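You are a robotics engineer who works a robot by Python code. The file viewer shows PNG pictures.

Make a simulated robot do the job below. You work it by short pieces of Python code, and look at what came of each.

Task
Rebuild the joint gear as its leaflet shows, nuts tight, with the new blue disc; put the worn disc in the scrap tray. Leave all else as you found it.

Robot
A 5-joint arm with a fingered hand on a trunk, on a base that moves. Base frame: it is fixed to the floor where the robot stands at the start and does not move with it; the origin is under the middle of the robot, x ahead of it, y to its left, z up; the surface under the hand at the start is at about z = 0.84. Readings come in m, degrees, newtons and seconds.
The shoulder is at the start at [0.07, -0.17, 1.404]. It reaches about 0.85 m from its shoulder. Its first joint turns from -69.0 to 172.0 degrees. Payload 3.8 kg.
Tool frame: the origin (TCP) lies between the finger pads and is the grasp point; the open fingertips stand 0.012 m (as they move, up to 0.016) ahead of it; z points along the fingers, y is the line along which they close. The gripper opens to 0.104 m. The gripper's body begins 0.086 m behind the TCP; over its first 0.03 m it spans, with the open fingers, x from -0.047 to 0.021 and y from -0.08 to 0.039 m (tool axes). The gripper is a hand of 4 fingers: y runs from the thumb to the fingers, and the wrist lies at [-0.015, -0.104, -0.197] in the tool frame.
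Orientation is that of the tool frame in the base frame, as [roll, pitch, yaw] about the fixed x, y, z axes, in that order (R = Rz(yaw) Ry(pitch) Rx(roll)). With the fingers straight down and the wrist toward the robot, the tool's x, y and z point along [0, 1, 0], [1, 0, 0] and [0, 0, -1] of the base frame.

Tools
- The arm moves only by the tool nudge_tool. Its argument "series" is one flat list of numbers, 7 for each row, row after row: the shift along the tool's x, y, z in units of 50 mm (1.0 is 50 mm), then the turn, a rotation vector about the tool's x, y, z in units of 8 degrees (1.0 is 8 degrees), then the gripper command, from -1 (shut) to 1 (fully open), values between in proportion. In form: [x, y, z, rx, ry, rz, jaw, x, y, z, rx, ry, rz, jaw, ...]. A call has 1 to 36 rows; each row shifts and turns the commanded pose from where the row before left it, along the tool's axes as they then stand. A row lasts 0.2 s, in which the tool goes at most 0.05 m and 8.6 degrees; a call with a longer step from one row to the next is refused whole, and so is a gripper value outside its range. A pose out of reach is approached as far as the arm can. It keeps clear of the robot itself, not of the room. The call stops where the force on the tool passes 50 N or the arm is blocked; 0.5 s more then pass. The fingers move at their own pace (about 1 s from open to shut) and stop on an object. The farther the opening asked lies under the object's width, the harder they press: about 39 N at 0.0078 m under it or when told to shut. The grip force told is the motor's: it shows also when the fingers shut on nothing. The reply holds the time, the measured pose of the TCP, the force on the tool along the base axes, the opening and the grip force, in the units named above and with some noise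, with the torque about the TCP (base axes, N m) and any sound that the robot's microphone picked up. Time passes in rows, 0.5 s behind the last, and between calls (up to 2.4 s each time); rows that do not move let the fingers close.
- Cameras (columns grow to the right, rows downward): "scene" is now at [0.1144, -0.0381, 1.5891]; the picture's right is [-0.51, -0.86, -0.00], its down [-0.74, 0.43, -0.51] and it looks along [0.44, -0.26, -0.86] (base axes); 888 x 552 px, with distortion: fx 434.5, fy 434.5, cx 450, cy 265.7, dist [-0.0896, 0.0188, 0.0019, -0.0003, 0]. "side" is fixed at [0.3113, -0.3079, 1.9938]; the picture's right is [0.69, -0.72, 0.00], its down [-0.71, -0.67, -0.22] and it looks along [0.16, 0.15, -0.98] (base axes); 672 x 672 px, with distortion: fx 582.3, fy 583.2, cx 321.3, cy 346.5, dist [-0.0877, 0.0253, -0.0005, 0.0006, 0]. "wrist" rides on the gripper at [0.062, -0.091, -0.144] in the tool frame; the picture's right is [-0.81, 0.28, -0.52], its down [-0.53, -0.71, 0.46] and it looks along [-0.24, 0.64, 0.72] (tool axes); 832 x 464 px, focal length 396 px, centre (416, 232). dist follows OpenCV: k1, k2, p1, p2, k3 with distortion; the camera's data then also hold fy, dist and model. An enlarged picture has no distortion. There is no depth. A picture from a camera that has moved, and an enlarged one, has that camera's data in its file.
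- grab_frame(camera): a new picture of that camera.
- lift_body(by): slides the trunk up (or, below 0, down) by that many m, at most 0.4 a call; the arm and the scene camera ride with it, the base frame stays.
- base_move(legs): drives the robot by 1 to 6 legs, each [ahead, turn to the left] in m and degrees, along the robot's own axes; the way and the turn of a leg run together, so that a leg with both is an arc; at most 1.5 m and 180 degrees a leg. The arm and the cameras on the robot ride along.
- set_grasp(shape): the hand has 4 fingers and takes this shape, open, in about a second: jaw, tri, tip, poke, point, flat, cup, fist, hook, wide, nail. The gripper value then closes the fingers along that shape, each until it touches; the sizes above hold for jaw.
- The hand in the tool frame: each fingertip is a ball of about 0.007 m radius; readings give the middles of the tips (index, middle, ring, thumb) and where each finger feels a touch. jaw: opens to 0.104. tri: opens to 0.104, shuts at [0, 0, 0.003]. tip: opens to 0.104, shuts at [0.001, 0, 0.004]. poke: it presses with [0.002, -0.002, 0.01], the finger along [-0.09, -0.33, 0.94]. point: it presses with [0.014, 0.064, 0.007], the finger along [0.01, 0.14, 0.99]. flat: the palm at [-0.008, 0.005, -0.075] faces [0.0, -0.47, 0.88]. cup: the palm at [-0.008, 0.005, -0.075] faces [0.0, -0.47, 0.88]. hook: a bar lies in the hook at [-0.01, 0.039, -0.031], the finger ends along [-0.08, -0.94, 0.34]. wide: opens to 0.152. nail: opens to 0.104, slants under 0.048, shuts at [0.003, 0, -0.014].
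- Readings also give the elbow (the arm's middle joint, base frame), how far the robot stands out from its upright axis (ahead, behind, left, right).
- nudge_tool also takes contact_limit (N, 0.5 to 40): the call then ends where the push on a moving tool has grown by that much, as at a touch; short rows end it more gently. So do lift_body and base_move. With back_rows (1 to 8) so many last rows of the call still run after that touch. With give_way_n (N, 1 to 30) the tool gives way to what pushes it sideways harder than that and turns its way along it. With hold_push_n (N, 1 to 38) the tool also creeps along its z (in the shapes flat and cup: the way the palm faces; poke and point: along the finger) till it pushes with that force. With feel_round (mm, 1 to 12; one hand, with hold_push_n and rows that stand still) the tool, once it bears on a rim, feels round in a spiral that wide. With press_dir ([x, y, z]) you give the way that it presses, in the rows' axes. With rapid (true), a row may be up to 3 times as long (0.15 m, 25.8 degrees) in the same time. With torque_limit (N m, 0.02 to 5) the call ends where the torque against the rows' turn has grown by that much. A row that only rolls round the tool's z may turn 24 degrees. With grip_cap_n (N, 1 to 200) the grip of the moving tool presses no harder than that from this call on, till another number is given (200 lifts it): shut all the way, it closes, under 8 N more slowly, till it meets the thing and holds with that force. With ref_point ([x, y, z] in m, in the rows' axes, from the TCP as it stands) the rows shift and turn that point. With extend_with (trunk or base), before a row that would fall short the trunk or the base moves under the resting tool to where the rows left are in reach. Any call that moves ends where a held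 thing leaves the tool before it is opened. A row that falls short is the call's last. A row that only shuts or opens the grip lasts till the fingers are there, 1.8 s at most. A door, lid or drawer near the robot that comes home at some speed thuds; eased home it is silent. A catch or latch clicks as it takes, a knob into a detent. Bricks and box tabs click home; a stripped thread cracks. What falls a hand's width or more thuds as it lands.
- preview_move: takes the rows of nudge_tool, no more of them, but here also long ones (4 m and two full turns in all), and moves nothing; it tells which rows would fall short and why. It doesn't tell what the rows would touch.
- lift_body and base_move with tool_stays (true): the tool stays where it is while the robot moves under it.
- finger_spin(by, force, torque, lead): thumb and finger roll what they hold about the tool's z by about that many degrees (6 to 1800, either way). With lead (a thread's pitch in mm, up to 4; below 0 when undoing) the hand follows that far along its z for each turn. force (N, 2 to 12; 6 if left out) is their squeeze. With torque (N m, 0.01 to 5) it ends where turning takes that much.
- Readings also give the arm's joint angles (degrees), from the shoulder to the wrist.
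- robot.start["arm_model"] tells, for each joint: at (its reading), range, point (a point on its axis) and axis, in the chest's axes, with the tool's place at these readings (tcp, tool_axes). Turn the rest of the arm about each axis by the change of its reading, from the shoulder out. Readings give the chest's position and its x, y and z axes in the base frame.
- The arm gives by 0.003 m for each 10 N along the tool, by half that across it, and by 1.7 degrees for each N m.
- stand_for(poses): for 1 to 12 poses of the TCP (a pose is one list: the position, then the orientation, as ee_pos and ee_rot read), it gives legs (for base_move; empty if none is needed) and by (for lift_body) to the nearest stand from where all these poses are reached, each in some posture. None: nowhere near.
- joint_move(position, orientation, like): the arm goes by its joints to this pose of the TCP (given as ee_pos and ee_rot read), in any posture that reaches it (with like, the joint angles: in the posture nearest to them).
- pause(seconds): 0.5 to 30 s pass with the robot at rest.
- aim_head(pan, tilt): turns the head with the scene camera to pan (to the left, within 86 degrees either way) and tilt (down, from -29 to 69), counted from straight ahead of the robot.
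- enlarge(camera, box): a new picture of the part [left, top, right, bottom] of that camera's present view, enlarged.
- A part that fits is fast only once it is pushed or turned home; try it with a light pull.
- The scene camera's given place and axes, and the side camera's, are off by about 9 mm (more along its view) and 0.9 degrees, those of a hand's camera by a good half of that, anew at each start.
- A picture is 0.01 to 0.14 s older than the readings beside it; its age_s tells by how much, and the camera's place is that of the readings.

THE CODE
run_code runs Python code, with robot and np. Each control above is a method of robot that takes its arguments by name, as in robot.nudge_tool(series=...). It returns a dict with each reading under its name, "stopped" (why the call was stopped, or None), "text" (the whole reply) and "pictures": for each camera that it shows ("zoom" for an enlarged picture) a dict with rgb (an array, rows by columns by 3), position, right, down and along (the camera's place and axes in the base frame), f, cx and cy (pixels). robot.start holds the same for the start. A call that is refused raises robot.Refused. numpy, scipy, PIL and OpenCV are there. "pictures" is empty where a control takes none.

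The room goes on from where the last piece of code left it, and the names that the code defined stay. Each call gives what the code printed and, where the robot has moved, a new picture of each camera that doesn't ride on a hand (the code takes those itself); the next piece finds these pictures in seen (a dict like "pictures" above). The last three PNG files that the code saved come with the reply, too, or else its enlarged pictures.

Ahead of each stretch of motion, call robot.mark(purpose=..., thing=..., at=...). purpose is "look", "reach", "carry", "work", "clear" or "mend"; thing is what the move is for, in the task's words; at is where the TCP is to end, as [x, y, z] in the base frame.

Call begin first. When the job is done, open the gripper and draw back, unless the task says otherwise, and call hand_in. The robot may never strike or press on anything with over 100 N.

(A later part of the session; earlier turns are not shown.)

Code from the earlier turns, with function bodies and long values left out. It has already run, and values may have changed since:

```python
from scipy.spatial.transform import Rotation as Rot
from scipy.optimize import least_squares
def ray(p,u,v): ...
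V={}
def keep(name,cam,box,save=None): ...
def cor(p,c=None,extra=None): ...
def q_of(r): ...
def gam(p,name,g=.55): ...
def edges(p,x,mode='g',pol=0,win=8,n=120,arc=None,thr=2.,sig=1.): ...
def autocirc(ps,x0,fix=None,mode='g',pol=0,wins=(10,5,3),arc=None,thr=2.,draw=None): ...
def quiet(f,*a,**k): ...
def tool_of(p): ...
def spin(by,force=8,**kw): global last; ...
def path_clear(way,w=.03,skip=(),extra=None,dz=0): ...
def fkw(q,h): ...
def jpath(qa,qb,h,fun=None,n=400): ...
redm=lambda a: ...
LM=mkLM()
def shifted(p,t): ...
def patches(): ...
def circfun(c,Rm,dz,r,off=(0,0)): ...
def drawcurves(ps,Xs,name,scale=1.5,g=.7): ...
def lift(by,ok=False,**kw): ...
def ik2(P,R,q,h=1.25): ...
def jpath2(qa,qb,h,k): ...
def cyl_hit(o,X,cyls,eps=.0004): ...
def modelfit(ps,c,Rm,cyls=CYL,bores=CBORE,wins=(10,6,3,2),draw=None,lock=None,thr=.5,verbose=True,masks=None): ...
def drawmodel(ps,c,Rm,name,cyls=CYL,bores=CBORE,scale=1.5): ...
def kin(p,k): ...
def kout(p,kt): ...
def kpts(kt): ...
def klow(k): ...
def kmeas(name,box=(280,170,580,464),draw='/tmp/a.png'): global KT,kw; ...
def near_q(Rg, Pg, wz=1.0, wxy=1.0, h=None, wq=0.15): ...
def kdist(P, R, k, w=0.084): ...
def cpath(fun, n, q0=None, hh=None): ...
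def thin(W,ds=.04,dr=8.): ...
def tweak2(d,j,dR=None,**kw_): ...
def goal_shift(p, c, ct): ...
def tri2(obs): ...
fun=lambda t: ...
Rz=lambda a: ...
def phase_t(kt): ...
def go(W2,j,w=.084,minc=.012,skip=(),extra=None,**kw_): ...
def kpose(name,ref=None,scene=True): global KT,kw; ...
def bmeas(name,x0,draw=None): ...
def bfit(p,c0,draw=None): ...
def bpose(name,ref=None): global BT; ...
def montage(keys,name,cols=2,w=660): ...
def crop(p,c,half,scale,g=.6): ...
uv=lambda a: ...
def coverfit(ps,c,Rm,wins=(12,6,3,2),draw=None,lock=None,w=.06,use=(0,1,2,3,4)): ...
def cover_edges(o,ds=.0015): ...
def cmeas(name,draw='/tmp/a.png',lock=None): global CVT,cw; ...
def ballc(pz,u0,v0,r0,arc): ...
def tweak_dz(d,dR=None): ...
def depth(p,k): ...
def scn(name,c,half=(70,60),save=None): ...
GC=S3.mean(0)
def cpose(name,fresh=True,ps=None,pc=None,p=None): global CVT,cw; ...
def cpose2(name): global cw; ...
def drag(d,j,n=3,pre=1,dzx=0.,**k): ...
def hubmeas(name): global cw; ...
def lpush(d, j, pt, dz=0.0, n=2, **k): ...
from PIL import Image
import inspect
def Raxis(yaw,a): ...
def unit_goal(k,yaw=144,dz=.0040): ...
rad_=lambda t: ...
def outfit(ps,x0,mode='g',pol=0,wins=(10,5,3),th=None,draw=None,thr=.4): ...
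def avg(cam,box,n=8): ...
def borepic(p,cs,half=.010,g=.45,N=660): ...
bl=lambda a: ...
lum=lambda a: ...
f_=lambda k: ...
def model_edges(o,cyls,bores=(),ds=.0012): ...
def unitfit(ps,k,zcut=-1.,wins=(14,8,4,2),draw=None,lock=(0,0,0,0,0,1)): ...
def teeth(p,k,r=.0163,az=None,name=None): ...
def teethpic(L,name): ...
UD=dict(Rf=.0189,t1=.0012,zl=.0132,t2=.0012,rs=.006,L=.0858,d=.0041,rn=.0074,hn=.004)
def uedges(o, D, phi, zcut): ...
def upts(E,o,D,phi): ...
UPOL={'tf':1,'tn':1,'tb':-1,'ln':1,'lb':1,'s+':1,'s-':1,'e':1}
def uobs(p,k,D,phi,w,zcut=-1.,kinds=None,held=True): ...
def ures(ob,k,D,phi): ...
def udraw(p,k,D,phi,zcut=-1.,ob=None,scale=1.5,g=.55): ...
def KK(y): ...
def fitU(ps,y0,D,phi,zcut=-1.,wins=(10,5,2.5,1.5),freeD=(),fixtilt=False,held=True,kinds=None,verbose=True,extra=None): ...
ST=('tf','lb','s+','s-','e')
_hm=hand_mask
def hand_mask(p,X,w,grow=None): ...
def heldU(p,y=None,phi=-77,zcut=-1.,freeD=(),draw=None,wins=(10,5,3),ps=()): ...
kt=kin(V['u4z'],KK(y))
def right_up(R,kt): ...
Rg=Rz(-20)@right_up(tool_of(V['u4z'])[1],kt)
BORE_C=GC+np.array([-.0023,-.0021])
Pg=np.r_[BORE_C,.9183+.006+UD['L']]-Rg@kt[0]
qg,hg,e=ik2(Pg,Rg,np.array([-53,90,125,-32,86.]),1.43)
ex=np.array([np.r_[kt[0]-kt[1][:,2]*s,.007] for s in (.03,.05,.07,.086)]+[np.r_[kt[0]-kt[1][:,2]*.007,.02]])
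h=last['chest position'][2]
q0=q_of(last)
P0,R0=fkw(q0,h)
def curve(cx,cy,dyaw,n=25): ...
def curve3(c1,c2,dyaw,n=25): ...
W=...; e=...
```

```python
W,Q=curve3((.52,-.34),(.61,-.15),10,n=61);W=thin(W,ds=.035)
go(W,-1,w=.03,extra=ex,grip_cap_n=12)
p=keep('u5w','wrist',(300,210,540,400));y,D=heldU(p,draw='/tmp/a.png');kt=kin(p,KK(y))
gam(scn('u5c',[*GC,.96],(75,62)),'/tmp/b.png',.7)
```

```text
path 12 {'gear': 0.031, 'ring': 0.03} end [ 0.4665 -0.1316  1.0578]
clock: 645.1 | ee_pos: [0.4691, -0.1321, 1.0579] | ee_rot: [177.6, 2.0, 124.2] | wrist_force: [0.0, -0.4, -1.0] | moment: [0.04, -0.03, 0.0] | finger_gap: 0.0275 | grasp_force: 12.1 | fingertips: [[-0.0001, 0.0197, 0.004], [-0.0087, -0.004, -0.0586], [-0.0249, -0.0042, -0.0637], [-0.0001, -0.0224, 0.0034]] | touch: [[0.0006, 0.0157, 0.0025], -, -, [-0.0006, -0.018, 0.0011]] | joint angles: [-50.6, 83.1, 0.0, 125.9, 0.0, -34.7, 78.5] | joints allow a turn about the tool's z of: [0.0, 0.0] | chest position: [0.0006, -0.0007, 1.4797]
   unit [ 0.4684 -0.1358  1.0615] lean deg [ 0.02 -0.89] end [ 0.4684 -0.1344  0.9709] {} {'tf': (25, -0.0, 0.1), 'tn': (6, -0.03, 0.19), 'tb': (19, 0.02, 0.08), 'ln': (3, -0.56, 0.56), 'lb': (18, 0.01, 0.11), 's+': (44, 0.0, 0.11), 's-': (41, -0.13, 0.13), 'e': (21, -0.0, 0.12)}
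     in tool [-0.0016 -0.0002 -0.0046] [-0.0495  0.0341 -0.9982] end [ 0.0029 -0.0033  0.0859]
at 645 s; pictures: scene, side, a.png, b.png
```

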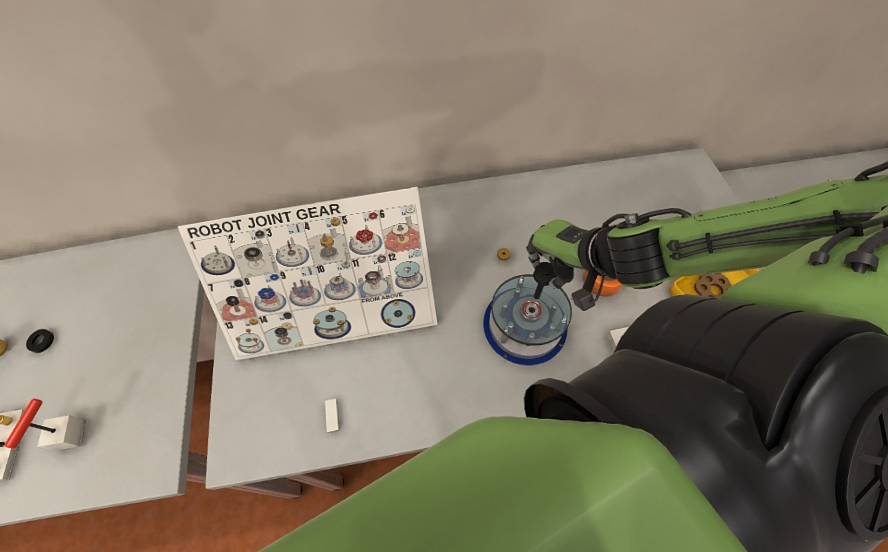

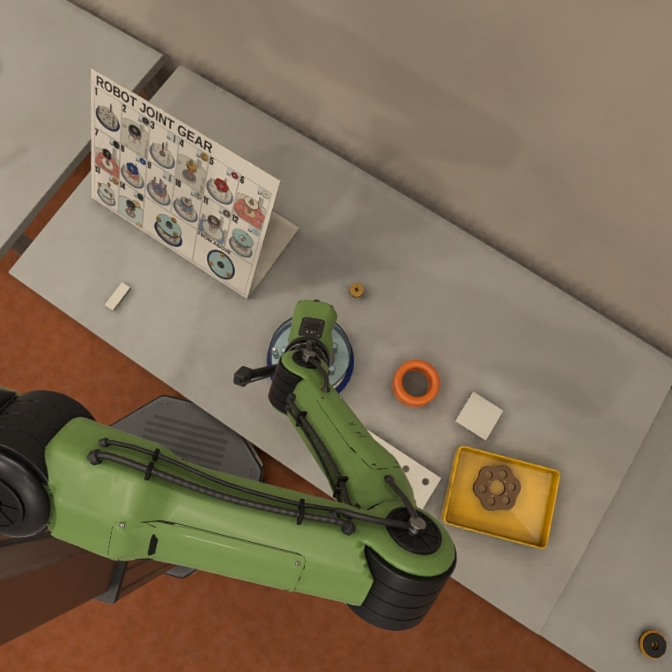

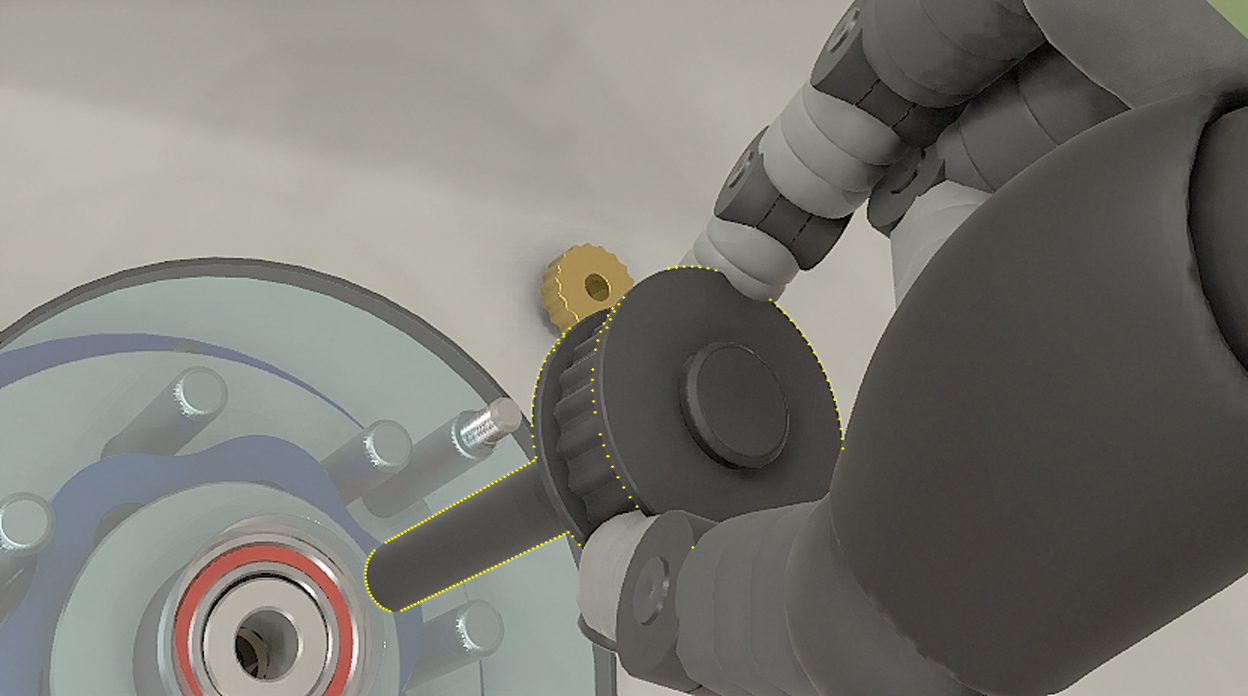

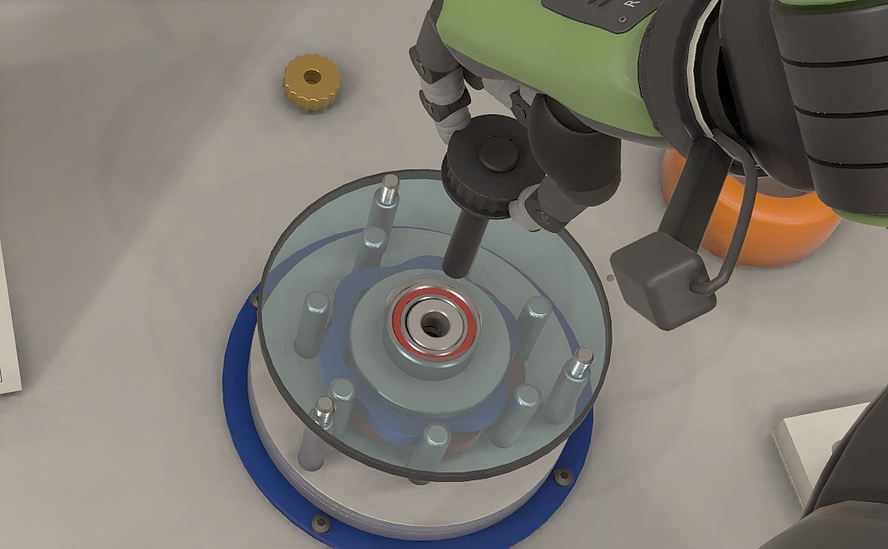

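```python
print({k:(np.round(v['x'],4).tolist(),v['pol']) for k,v in LM.items()})
p=keep('u6w','wrist',(300,210,540,400));y,D=heldU(p)
p=keep('u6g','wrist',(200,260,560,464));gam(p,'/tmp/a.png',.7)
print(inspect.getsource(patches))
```

```text
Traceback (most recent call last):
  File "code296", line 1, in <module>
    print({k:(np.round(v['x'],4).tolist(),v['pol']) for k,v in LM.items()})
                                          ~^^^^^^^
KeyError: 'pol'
at 645 s; pictures: none, as the robot has not moved
```

```python
for k,v in LM.items(): print(k,{a:(np.round(b,4).tolist() if a=='x' else b) for a,b in v.items() if a in('x','pol')})
p=keep('u6w','wrist',(300,210,540,400));y,D=heldU(p)
p=keep('u6g','wrist',(200,260,560,464));gam(p,'/tmp/a.png',.7)
```

```text
flange {'x': [0.4687, -0.131, 0.845, 0.0875], 'pol': -1}
plate {'x': [0.4685, -0.1314, 0.867, 0.0755], 'pol': -1}
s0 {'x': [0.5158, -0.0641, 0.846, 0.0047], 'pol': 1}
s1 {'x': [0.5357, -0.178, 0.846, 0.0047], 'pol': 1}
s2 {'x': [0.4217, -0.1979, 0.846, 0.0047], 'pol': 1}
s3 {'x': [0.4019, -0.0838, 0.846, 0.0047], 'pol': 1}
A {'x': [0.5347, -0.1198, 0.9275, 0.003]}
B {'x': [0.4261, -0.0803, 0.9275, 0.003]}
C {'x': [0.446, -0.1942, 0.9275, 0.003]}
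p0 {'x': [0.5149, -0.112, 0.913, 0.0056]}
p1 {'x': [0.4826, -0.0832, 0.913, 0.0056]}
p2 {'x': [0.4401, -0.0908, 0.913, 0.0056]}
p3 {'x': [0.419, -0.129, 0.913, 0.0056]}
p4 {'x': [0.4357, -0.1684, 0.913, 0.0056]}
p5 {'x': [0.4772, -0.1801, 0.913, 0.0056]}
p6 {'x': [0.5127, -0.1549, 0.913, 0.0056]}
   unit [ 0.4684 -0.1358  1.0615] lean deg [ 0.02 -0.89] end [ 0.4684 -0.1344  0.9708] {} {'tf': (25, -0.0, 0.09), 'tn': (6, -0.03, 0.19), 'tb': (20, 0.04, 0.05), 'ln': (3, -0.56, 0.56), 'lb': (18, -0.0, 0.11), 's+': (44, 0.01, 0.1), 's-': (41, -0.13, 0.13), 'e': (21, 0.0, 0.13)}
     in tool [-0.0016 -0.0002 -0.0046] [-0.0495  0.0341 -0.9982] end [ 0.0029 -0.0032  0.0859]
at 645 s; pictures: a.png
```

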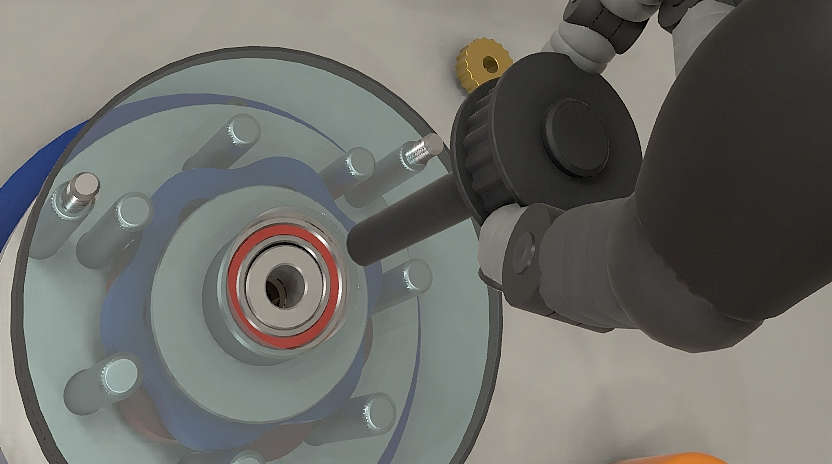

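```python
PN={}
for k in ['p0','p1','p2','p3','p4','p5','p6']:
    a=quiet(autocirc,[V['u1s']],[*LM[k]['x'][:2],.913,.0043],fix={2:.913},pol=-1,wins=(4,3,2),thr=.8)
    PN[k]=a;print(k,a.round(4),((a[:2]-LM[k]['x'][:2])*1000).round(2))
for k,c in zip('ABC',[(0.535,-0.1195),(0.4263,-0.0796),(0.4461,-0.1937)]):
    a=quiet(autocirc,[V['u1s']],[*c,.9275,.003],fix={2:.9275},pol=-1,wins=(4,3,2),thr=.8);PN[k]=a;print(k,a.round(4))
rr=[autocirc([V['u1sa']],[.4672,-.1327,.917,r],fix={2:.917},mode=redm,pol=pl,wins=(6,3,2)) for r,pl in ((.0152,1),(.018,-1))]
p=V['u6g'];drawcurves([p],[circfun(v[:3],np.eye(3),0,v[3])(np.linspace(0,6.28,16)) for v in list(PN.values())]+[circfun(v[:3],np.eye(3),0,v[3])(np.linspace(0,6.28,40)) for v in rr],'/tmp/a.png')
```

```text
p0 [ 0.5142 -0.1119  0.913   0.0046] [-0.75  0.16]
p1 [ 0.4818 -0.0832  0.913   0.0046] [-0.79  0.02]
p2 [ 0.4394 -0.0907  0.913   0.0045] [-0.71  0.1 ]
p3 [ 0.4171 -0.1293  0.913   0.0044] [-1.9  -0.35]
p4 [ 0.4343 -0.1709  0.913   0.0045] [-1.38 -2.5 ]
p5 [ 0.4768 -0.1817  0.913   0.0046] [-0.38 -1.57]
p6 [ 0.5119 -0.155   0.913   0.0046] [-0.76 -0.06]
A [ 0.535  -0.1194  0.9275  0.003 ]
B [ 0.4263 -0.0795  0.9275  0.003 ]
C [ 0.4461 -0.1936  0.9275  0.003 ]
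   circ [ 0.4672 -0.1327  0.917   0.0151] inliers 120 / 120
   circ [ 0.4672 -0.1326  0.917   0.0181] inliers 92 / 99
at 645 s; pictures: a.png
```

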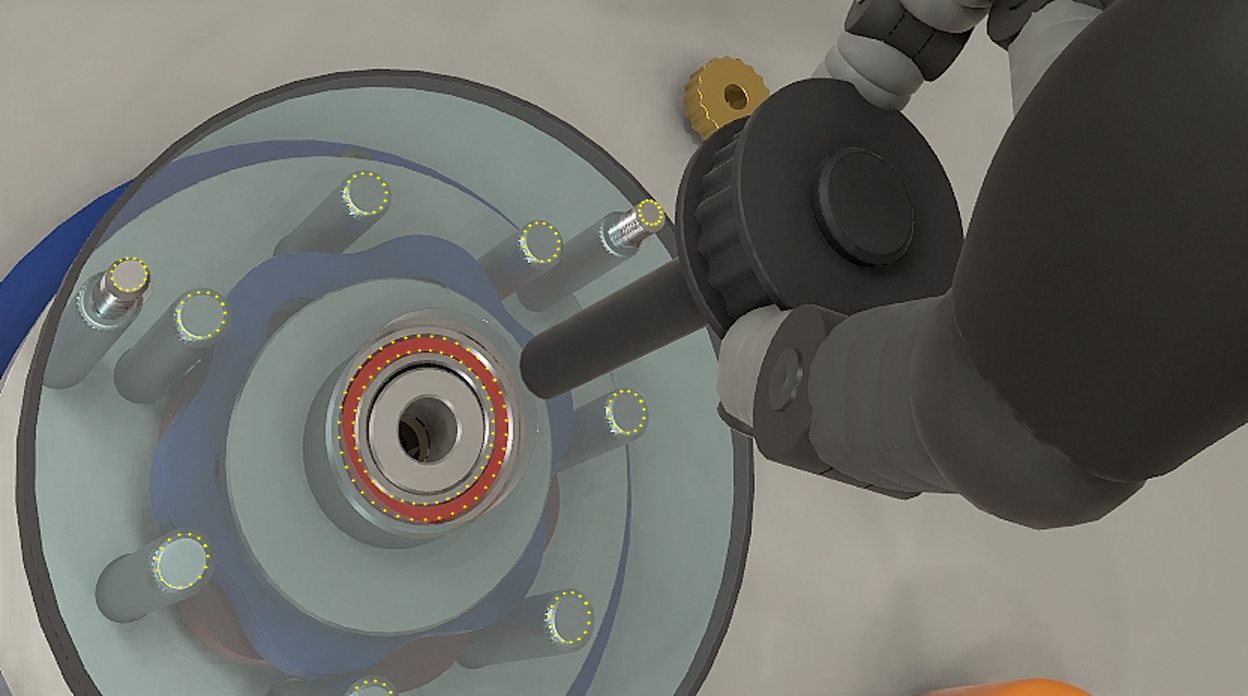

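```python
for k in ['p3','p4','p5','p0']:
    a=quiet(autocirc,[V['g40s']],[*LM[k]['x'][:2],.913,.0043],fix={2:.913},pol=-1,wins=(8,4,3,2),thr=.8);print(k,'before',a.round(4),'moved',((PN[k][:2]-a[:2])*1000).round(2))
def anchorW(p,ring=None,use=('A','B','C','p0','p1','p2','p6'),wins=(8,4,2),rot=False,verbose=True):
    x=np.zeros(6);cs=[(PN[k],'g',-1,30) for k in use]+([(np.r_[ring,.917,.0151],redm,1,60),(np.r_[ring,.917,.0181],redm,-1,60)] if ring is not None else [])
    for w in wins:
        ps=shifted(p,x[:3]);q=cor(p);O=[];D=[];X=[];idx=[]
        for i,(c,m,pol,n) in enumerate(cs):
            if p['cam']=='wrist' and _hm(p,c[None,:3],.03,.003)[0]: continue
            for u,v in edges(ps,c,m,pol,w,n=n,thr=.8):
                o,d=ray(q,u,v);O.append(o);D.append(d);X.append(c);idx.append(i)
        O,D,X,idx=map(np.array,(O,D,X,idx))
        def f(y):
            D2=D@Rot.from_rotvec(y[3:]).as_matrix().T
            Q=O+y[:3]+D2*((X[:,2]-O[:,2]-y[2])/D2[:,2])[:,None];return np.r_[(np.linalg.norm(Q[:,:2]-X[:,:2],axis=1)-X[:,3])*1000,y[:3]*60,y[3:]*(10 if rot and w==wins[-1] else 1e4)]
        s=least_squares(f,x,x_scale=[.001]*3+[.003]*3,loss='cauchy',f_scale=.03*w+.05);x=s.x
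    if verbose: print('   t mm',(x[:3]*1000).round(2),'rot',np.degrees(x[3:]).round(2),[(int((np.abs(s.fun[:-6][idx==i])<.2).sum()),int((idx==i).sum())) for i in range(len(cs))])
    return shifted(p,x[:3])
BRG=np.array([.4672,-.1327])
q=anchorW(V['u6g'],BRG);q2=anchorW(V['u6g']);q3=anchorW(V['u6g'],BRG,rot=True)
y,D=heldU(q)
xh_=autocirc([q],[*BORE_C,.9183,.0066],fix={2:.9183},wins=(5,3,2));xo_=autocirc([q],[*BORE_C,.9183,.0120],fix={2:.9183},wins=(5,3,2))
print(((xh_[:2]-GC)*1000).round(2),((xo_[:2]-GC)*1000).round(2))
pc=anchorW(V['u5c'],BRG);yc,D,obs=fitU([pc],y,UD,-77,kinds=('s+','s-','e','lb'),held=False,fixtilt=True,wins=(6,3,2))
y2,D,obs=fitU([q,pc],y,UD,-77,kinds=ST,wins=(6,3,2),freeD=('L',))
Image.fromarray(udraw(pc,KK(y),UD,-77)).save('/tmp/a.png')
```

```text
p3 before [ 0.4187 -0.1285  0.913   0.0047] moved [-1.58 -0.83]
p4 before [ 0.4353 -0.1682  0.913   0.0047] moved [-1.05 -2.67]
p5 before [ 0.4768 -0.1801  0.913   0.0047] moved [-0.   -1.52]
p0 before [ 0.5142 -0.112   0.913   0.0047] moved [0.   0.12]
   t mm [0.04 0.42 0.24] rot [ 0. -0. -0.] [(3, 8), (30, 30), (0, 0), (14, 23), (18, 27), (8, 23), (15, 25), (44, 60), (11, 55)]
   t mm [0.06 0.37 0.49] rot [ 0. -0. -0.] [(4, 8), (28, 30), (0, 0), (13, 26), (18, 28), (15, 25), (18, 28)]
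   t mm [-2.81  0.8  -2.48] rot [ 0.04 -0.69 -0.24] [(3, 8), (29, 30), (0, 0), (13, 23), (18, 27), (16, 23), (15, 25), (41, 60), (24, 55)]
   unit [ 0.4684 -0.1354  1.0618] lean deg [ 0.   -0.92] end [ 0.4684 -0.1339  0.9711] {} {'tf': (25, 0.01, 0.11), 'tn': (6, -0.11, 0.33), 'tb': (20, 0.08, 0.09), 'ln': (3, -0.31, 0.31), 'lb': (18, -0.03, 0.12), 's+': (44, 0.0, 0.01), 's-': (41, -0.12, 0.12), 'e': (21, 0.0, 0.13)}
     in tool [-0.0015 -0.0002 -0.0047] [-0.0497  0.0337 -0.9982] end [ 0.003  -0.0033  0.0859]
   circ [ 0.4668 -0.1333  0.9183  0.0064] inliers 118 / 120
   circ [ 0.4668 -0.133   0.9183  0.0122] inliers 103 / 114
[-2.34 -2.37] [-2.36 -2.11]
   t mm [ 0.71 -0.37 -2.01] rot [ 0. -0. -0.] [(10, 27), (5, 29), (15, 28), (6, 22), (5, 24), (11, 24), (0, 0), (52, 60), (32, 51)]
   unit [ 0.4704 -0.1361  1.057 ] lean deg [ 0.   -0.92] end [ 0.4704 -0.1347  0.9663] {} {'lb': (23, -0.08, 0.08), 's+': (39, -0.02, 0.02), 's-': (38, -0.12, 0.12), 'e': (21, 0.02, 0.12)}
   unit [ 0.4684 -0.1354  1.0617] lean deg [-0.32 -0.87] end [ 0.4689 -0.134   0.9701] {'L': np.float64(0.09165)} {'tf': (42, 0.1, 0.2), 'lb': (46, -0.04, 0.88), 's+': (84, -0.0, 0.11), 's-': (80, -0.11, 0.12), 'e': (42, -0.02, 0.32)}
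at 645 s; pictures: a.png
```

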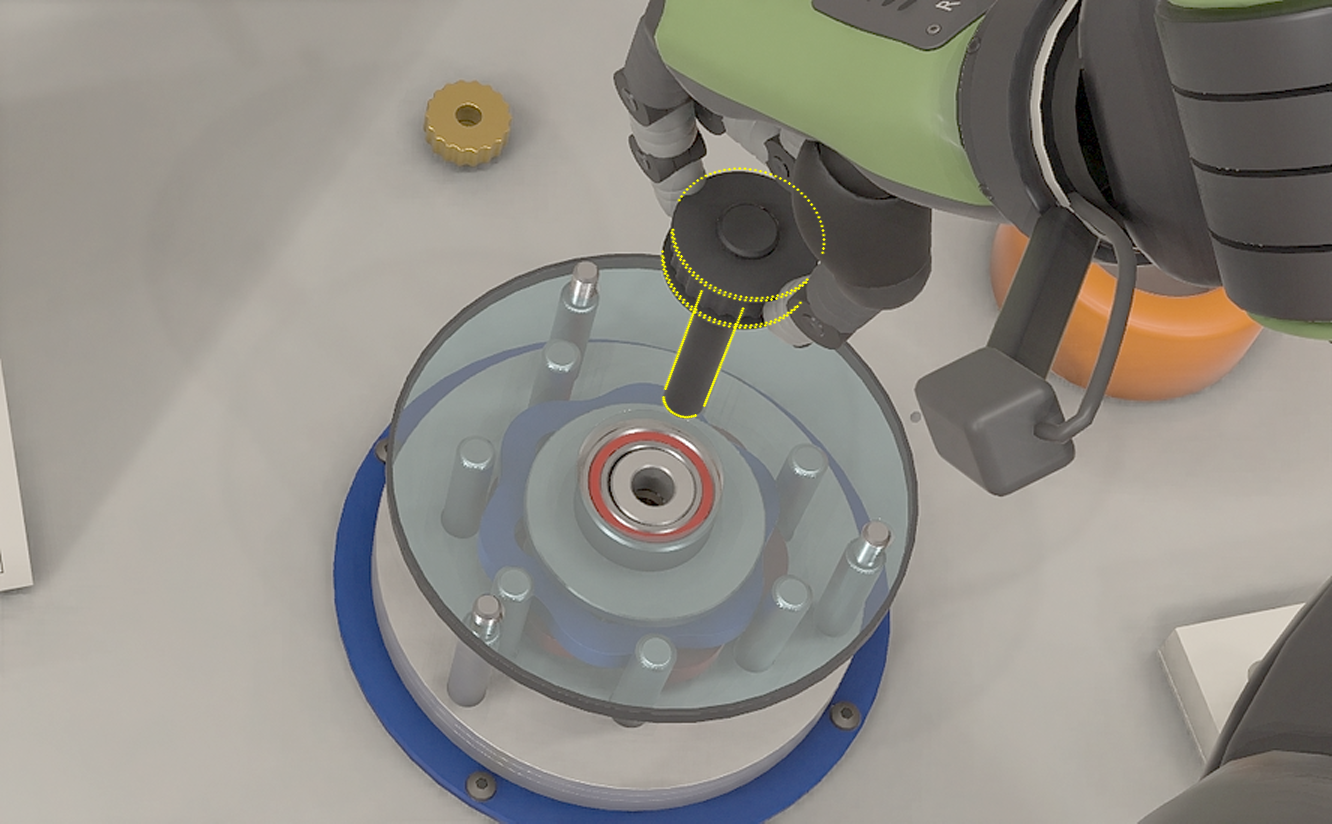

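```python
UD['L']=.0910
def umeas(name,ring=None,zcut=-1.,phi=-77,box=(200,260,560,464),draw='/tmp/a.png',use=('A','B','C','p0','p1','p2','p6')):
    global kt,yU,qU
    p=keep(name,'wrist',box);q=anchorW(p,ring,use=use);y,D=heldU(q,zcut=zcut,phi=phi,draw=draw);kt=kin(q,KK(y));yU,qU=y,q
    k=KK(y);print('   end rel GC mm',((k[0]-k[1][:,2]*UD['L']-np.r_[GC,0])*1000).round(2),'top rel',((k[0]-np.r_[GC,0])*1000).round(2));return q,y
def ushift(q,y,target,fix=1.,spin_=0.,at=None):
    k=KK(y);P,R=tool_of(q);a=k[1][:,2];rv=Rot.align_vectors([[0,0,1.]],[a])[0].as_rotvec()*fix;dR=Rz(spin_)@Rot.from_rotvec(rv).as_matrix()
    e=k[0]-a*(UD['L'] if at is None else at);e2=P+dR@(e-P);return np.array(target)-e2[:2],dR,e2[2]
y,D=heldU(q);d,dR,ze=ushift(q,y,[.4668,-.1332]);print(d*1000,ze)
dz=tweak2(d,-1,dR)
lift(.9183+.005-(ze+dz))
q,y=umeas('u7w',BRG)
gam(keep('u7z','wrist',(335,345,435,425)),'/tmp/b.png',.6);gam(scn('u7c',[*GC,.925],(26,20)),'/tmp/c.png',.7)
```

```text
unit [ 0.4684 -0.1354  1.0617] lean deg [-0.09 -0.9 ] end [ 0.4686 -0.134   0.9708] {} {'tf': (25, -0.0, 0.12), 'tn': (5, -0.31, 0.31), 'tb': (20, 0.13, 0.13), 'ln': (3, -0.31, 0.31), 'lb': (18, -0.05, 0.11), 's+': (44, 0.0, 0.0), 's-': (41, -0.12, 0.13), 'e': (21, 0.0, 0.12)}
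     in tool [-0.0016 -0.0002 -0.0046] [-0.0486  0.0325 -0.9983] end [ 0.0029 -0.0031  0.0862]
[-1.6428  2.1061] 0.9707613610298798
   tweak2 dz mm 4.56
clock: 646.2 | ee_pos: [0.4663, -0.1305, 1.0621] | ee_rot: [178.0, 2.6, 124.1] | wrist_force: [-0.1, 0.7, -1.1] | moment: [-0.03, 0.0, 0.05] | finger_gap: 0.0275 | grasp_force: 12.4 | fingertips: [[-0.0001, 0.0197, 0.004], [-0.0087, -0.004, -0.0586], [-0.0249, -0.0042, -0.0637], [-0.0001, -0.0224, 0.0034]] | touch: [[0.0014, 0.0157, 0.0012], -, -, [0.0001, -0.018, 0.0012]] | joint angles: [-51.0, 84.6, 0.0, 127.2, 0.0, -36.7, 79.8] | joints allow a turn about the tool's z of: [0.0, 0.0] | chest position: [0.001, -0.0003, 1.48]
clock: 647.5 | ee_pos: [0.4664, -0.1312, 1.0098] | ee_rot: [178.0, 2.6, 124.1] | wrist_force: [-0.1, -0.2, -0.9] | moment: [0.01, 0.04, -0.03] | finger_gap: 0.0275 | grasp_force: 11.5 | fingertips: [[-0.0001, 0.0197, 0.004], [-0.0087, -0.004, -0.0586], [-0.0249, -0.0042, -0.0637], [-0.0001, -0.0224, 0.0034]] | touch: [[0.0012, 0.0159, 0.0019], -, -, [-0.0004, -0.0177, 0.0011]] | joint angles: [-51.0, 84.6, 0.0, 127.2, 0.0, -36.7, 79.8] | chest position: [0.0011, -0.0008, 1.4272]
   t mm [-0.39 -0.62 -0.03] rot [ 0. -0. -0.] [(0, 1), (28, 30), (0, 0), (5, 23), (7, 18), (14, 24), (0, 0), (40, 53), (30, 51)]
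   unit [ 0.4665 -0.133   1.014 ] lean deg [ 1.12 -0.96] end [ 0.4647 -0.1315  0.9231] {} {'tf': (23, -0.0, 0.2), 'tn': (21, 0.49, 0.5), 'tb': (17, -0.44, 0.44), 'ln': (20, 0.79, 0.79), 'lb': (18, -0.23, 0.25), 's+': (42, 0.14, 0.15), 's-': (42, 0.17, 0.23), 'e': (11, -0.67, 0.69)}
     in tool [-0.0016 -0.0003 -0.0049] [-0.0687  0.0432 -0.9967] end [ 0.0047 -0.0042  0.0858]
   end rel GC mm [ -4.43  -0.59 923.07] top rel [  -2.65   -2.12 1014.04]
at 648 s; pictures: scene, side, a.png, b.png, c.png
```

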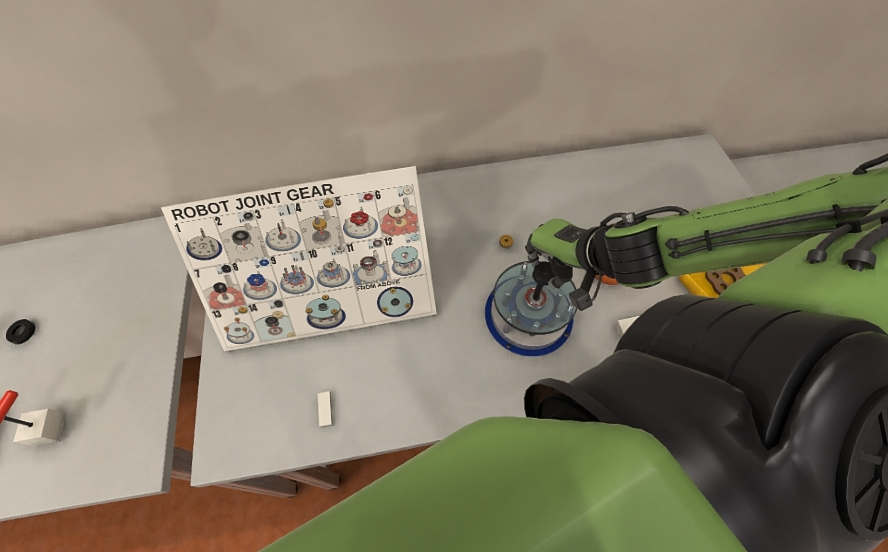

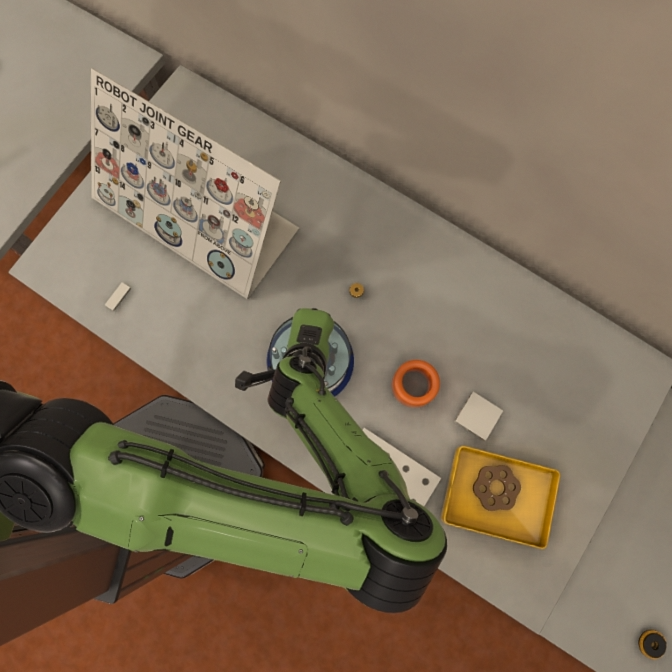

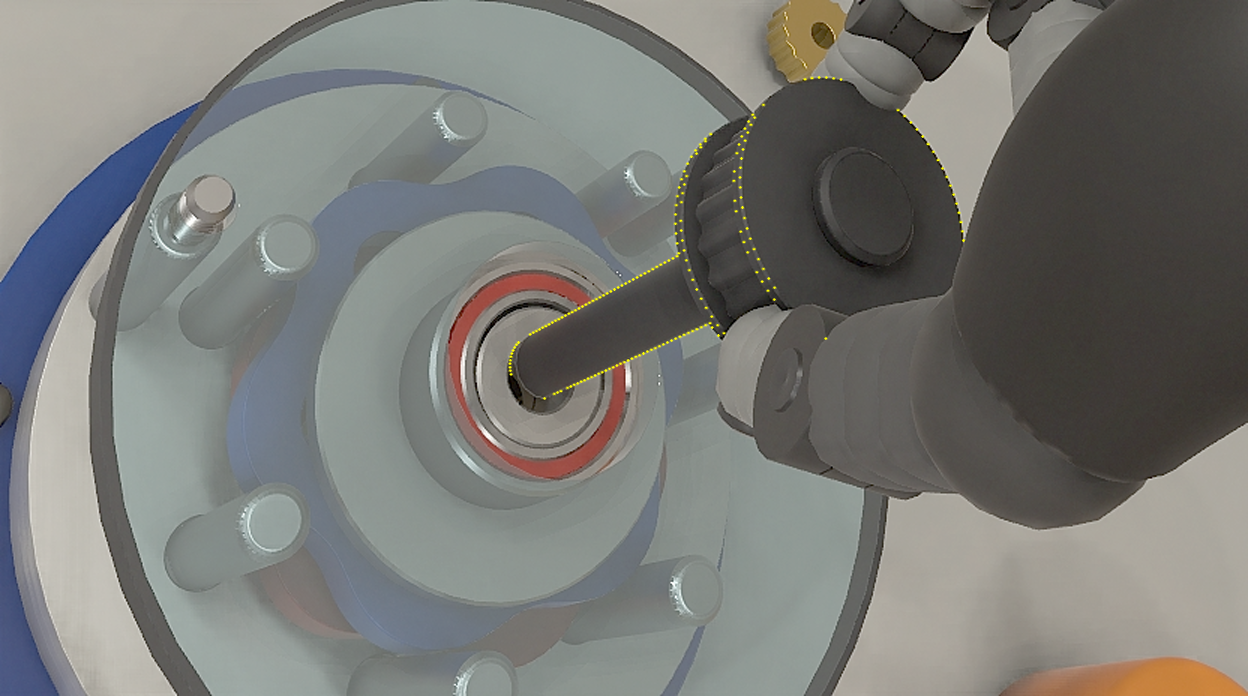

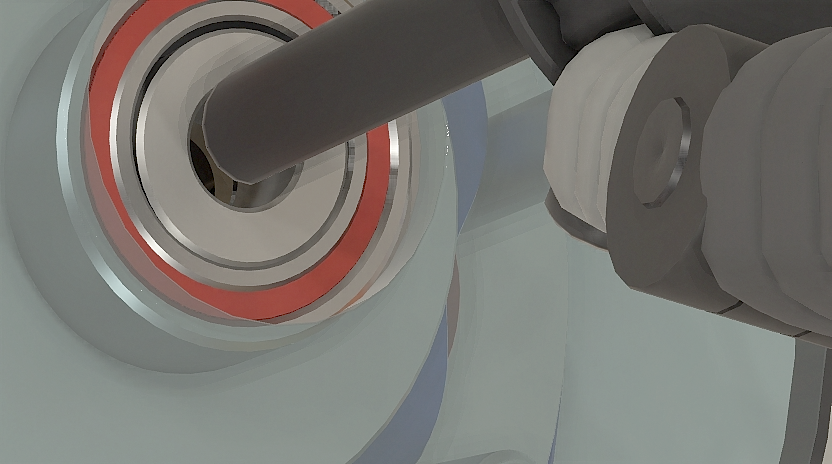

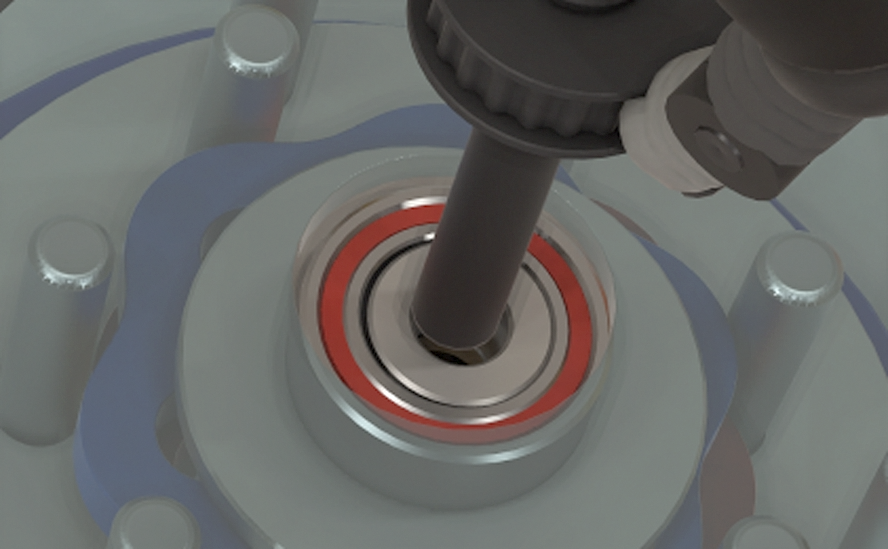

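```python
y6,D=heldU(V['u6g'],np.r_[.4684,-.1358,1.0615,0,-.016]);kt=kin(V['u6g'],KK(y6));kt6=kt
def ucheck(q,kt,phi=-77,zcut=-.078,w=2.):
    k=kout(q,kt);ob=uobs(q,k,UD,phi,w,zcut);r=ures(ob,k,UD,phi);kd=np.array([e[0] for e in ob[1]]);print('   resid px',{a:(int((kd==a).sum()),round(float(np.median(r[kd==a])),2)) for a in UPOL if (kd==a).any()})
    e=k[0]-k[1][:,2]*UD['L'];print('   end rel GC',((e-np.r_[GC,0])*1000).round(2),'lean',np.degrees(k[1][:2,2]).round(2));return np.r_[k[0],k[1][0,2],k[1][1,2]]
q=anchorW(V['u7w'],BRG);y=ucheck(q,kt)
def ringanchor(p,ring,z=.917):
    a=quiet(autocirc,[p],[*ring,z,.0151],fix={2:z,3:.0151},mode=redm,pol=1,wins=(20,8,4,2));return shifted(p,np.r_[ring-a[:2],0])
qz=ringanchor(shifted(V['u7z'],np.array(q['position'])-V['u7w']['position']),BRG);yz=ucheck(qz,kt,w=4)
xh_=autocirc([qz],[*BORE_C,.9183,.0064],fix={2:.9183,3:.0064},wins=(5,3,2),arc=(150,320));print(((xh_[:2]-GC)*1000).round(2))
im=udraw(qz,KK(yz),UD,-77,scale=3);Image.fromarray(im[0:900,300:1300]).save('/tmp/a.png')
pc=ringanchor(shifted(V['u7c'],[0,0,-.002]),BRG);im=udraw(pc,KK(yz),UD,-77,scale=1.5);Image.fromarray(im).save('/tmp/b.png')
```

```text
unit [ 0.4684 -0.1358  1.0615] lean deg [-0.09 -0.9 ] end [ 0.4685 -0.1344  0.9705] {} {'tf': (25, 0.01, 0.12), 'tn': (5, -0.31, 0.31), 'tb': (20, 0.13, 0.13), 'ln': (3, -0.31, 0.31), 'lb': (18, -0.05, 0.11), 's+': (44, 0.0, 0.0), 's-': (41, -0.12, 0.12), 'e': (21, -0.0, 0.12)}
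     in tool [-0.0016 -0.0002 -0.0046] [-0.0486  0.0325 -0.9983] end [ 0.0029 -0.0031  0.0862]
   t mm [-0.39 -0.62 -0.03] rot [ 0. -0. -0.] [(0, 1), (28, 30), (0, 0), (5, 23), (7, 18), (14, 24), (0, 0), (40, 53), (30, 51)]
   resid px {'tf': (25, 0.25), 'tn': (8, -0.44), 'tb': (19, 0.31), 'ln': (4, -0.75), 'lb': (18, -0.12), 's+': (34, 1.25), 's-': (32, -1.37)}
   end rel GC [ -2.51  -1.47 922.7 ] lean [-0.04 -0.35]
   resid px {'tn': (3, 1.63), 'tb': (3, 0.75), 'lb': (2, -0.06), 's+': (34, 2.37), 's-': (13, -3.0)}
   end rel GC [ -2.55  -1.31 922.7 ] lean [-0.04 -0.35]
   circ [ 0.4666 -0.1331  0.9183  0.0064] inliers 116 / 117
[-2.52 -2.18]
at 648 s; pictures: a.png, b.png
```

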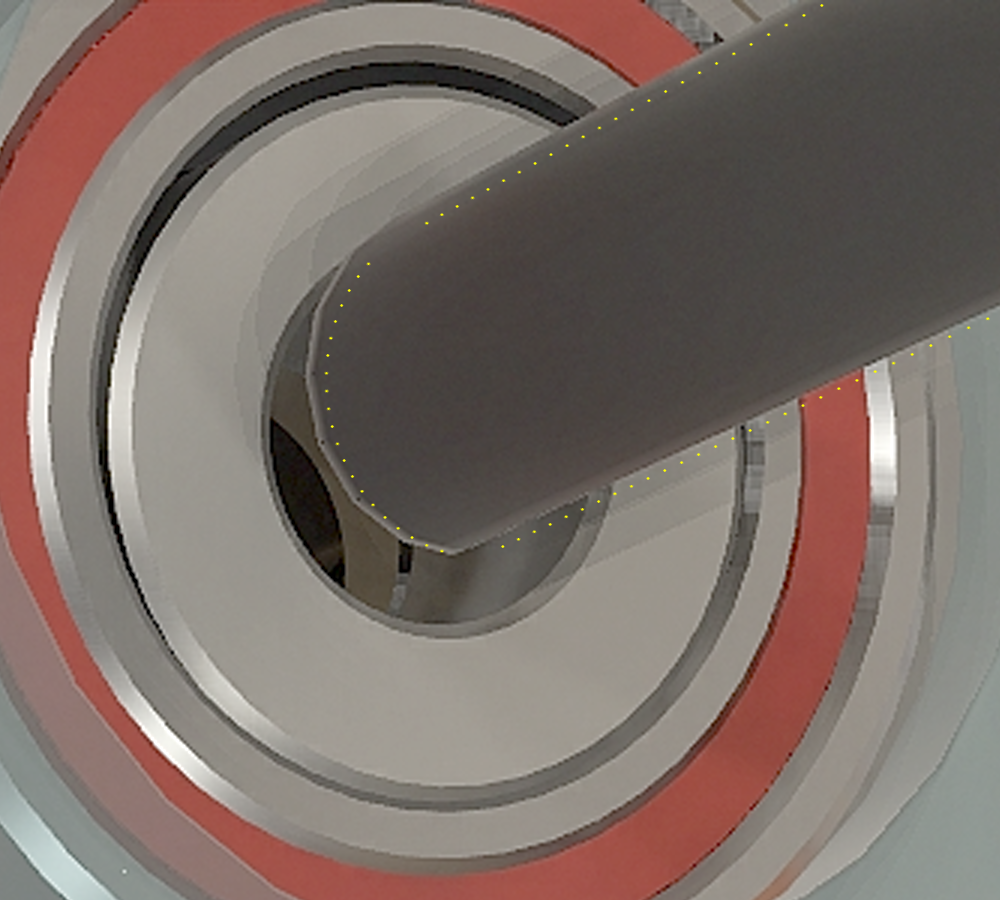

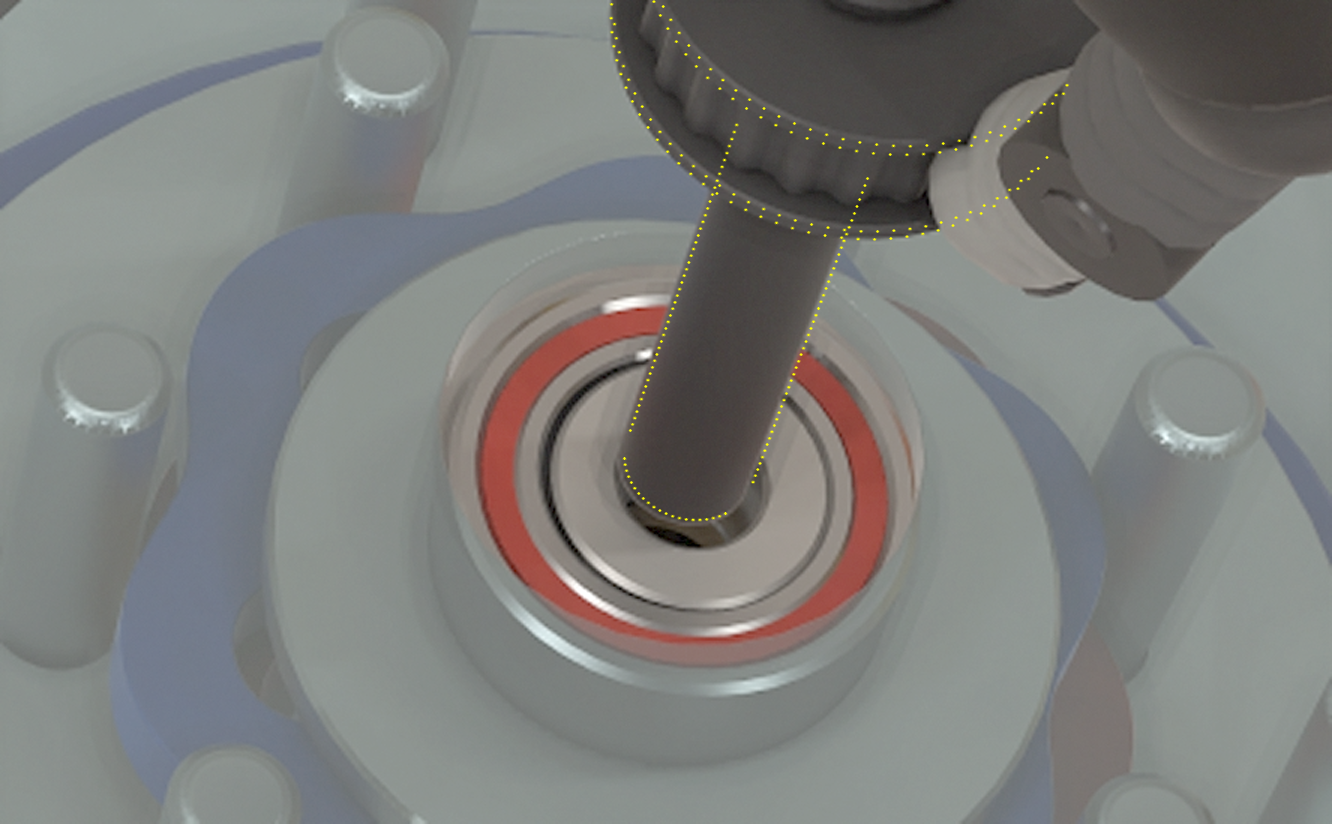

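```python
def tiltfit(q,y,phi=-77,zcut=-1.,wins=(5,3,2),thr=1.5,kinds=('s+','s-','e'),piv=.007,prior=30.):
    y=np.array(y,float);k0=KK(y);c0=k0[0]-k0[1][:,2]*piv
    mk=lambda t:np.r_[c0+KK(np.r_[0,0,0,t])[1][:,2]*piv,t]
    t=y[3:].copy();t0=t.copy()
    for w in wins:
        ob=uobs2(q,KK(mk(t)),UD,phi,w,zcut,kinds,thr)
        s=least_squares(lambda t:np.r_[ures(ob,KK(mk(t)),UD,phi),(t-t0)*prior],t,x_scale=.01,loss='cauchy',f_scale=.12*w+.2);t=s.x
    y=mk(t);k=KK(y);r=ures(ob,k,UD,phi);kd=np.array([e[0] for e in ob[1]]);e=k[0]-k[1][:,2]*UD['L']
    print('   tilt: end rel GC',((e-np.r_[GC,0])*1000).round(2),'lean',np.degrees(t).round(2),'axis_t',kin(q,k)[1][:,2].round(4),{a:(int((kd==a).sum()),round(float(np.median(r[kd==a])),2)) for a in UPOL if (kd==a).any()});return y
src=inspect.getsource(uobs).replace('def uobs(p,k,D,phi,w,zcut=-1.,kinds=None,held=True)','def uobs2(p,k,D,phi,w,zcut=-1.,kinds=None,thr=5.,held=True)').replace('gm>5','gm>thr');exec(src)
P_,R_=tool_of(qz);y0=yz.copy();y0[3:]+=-.008*R_[:2,0]
yz2=tiltfit(qz,y0);im=udraw(qz,KK(yz2),UD,-77,scale=3);Image.fromarray(im[0:900,300:1300]).save('/tmp/a.png')
im=udraw(pc,KK(yz2),UD,-77,scale=1.5);Image.fromarray(im).save('/tmp/b.png')
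y7,D,obs=fitU([q],yz2,UD,-77,zcut=-.08,wins=(2.5,2,1.5),fixtilt=True)
```

```text
tilt: end rel GC [ -2.86  -0.85 922.71] lean [ 0.15 -0.63] axis_t [-0.0545  0.0325 -0.998 ] {'s+': (43, -0.2), 's-': (23, -0.68), 'e': (21, 0.02)}
   unit [ 0.467  -0.1329  1.0133] lean deg [ 0.15 -0.63] end [ 0.4668 -0.1319  0.9223] {} {'tf': (25, -0.02, 0.14), 'tn': (5, 0.2, 0.26), 'tb': (19, 0.14, 0.14), 'ln': (7, -0.31, 0.62), 'lb': (18, -0.1, 0.21), 's+': (36, 0.01, 0.12), 's-': (35, -0.0, 0.13)}
at 648 s; pictures: a.png, b.png
```

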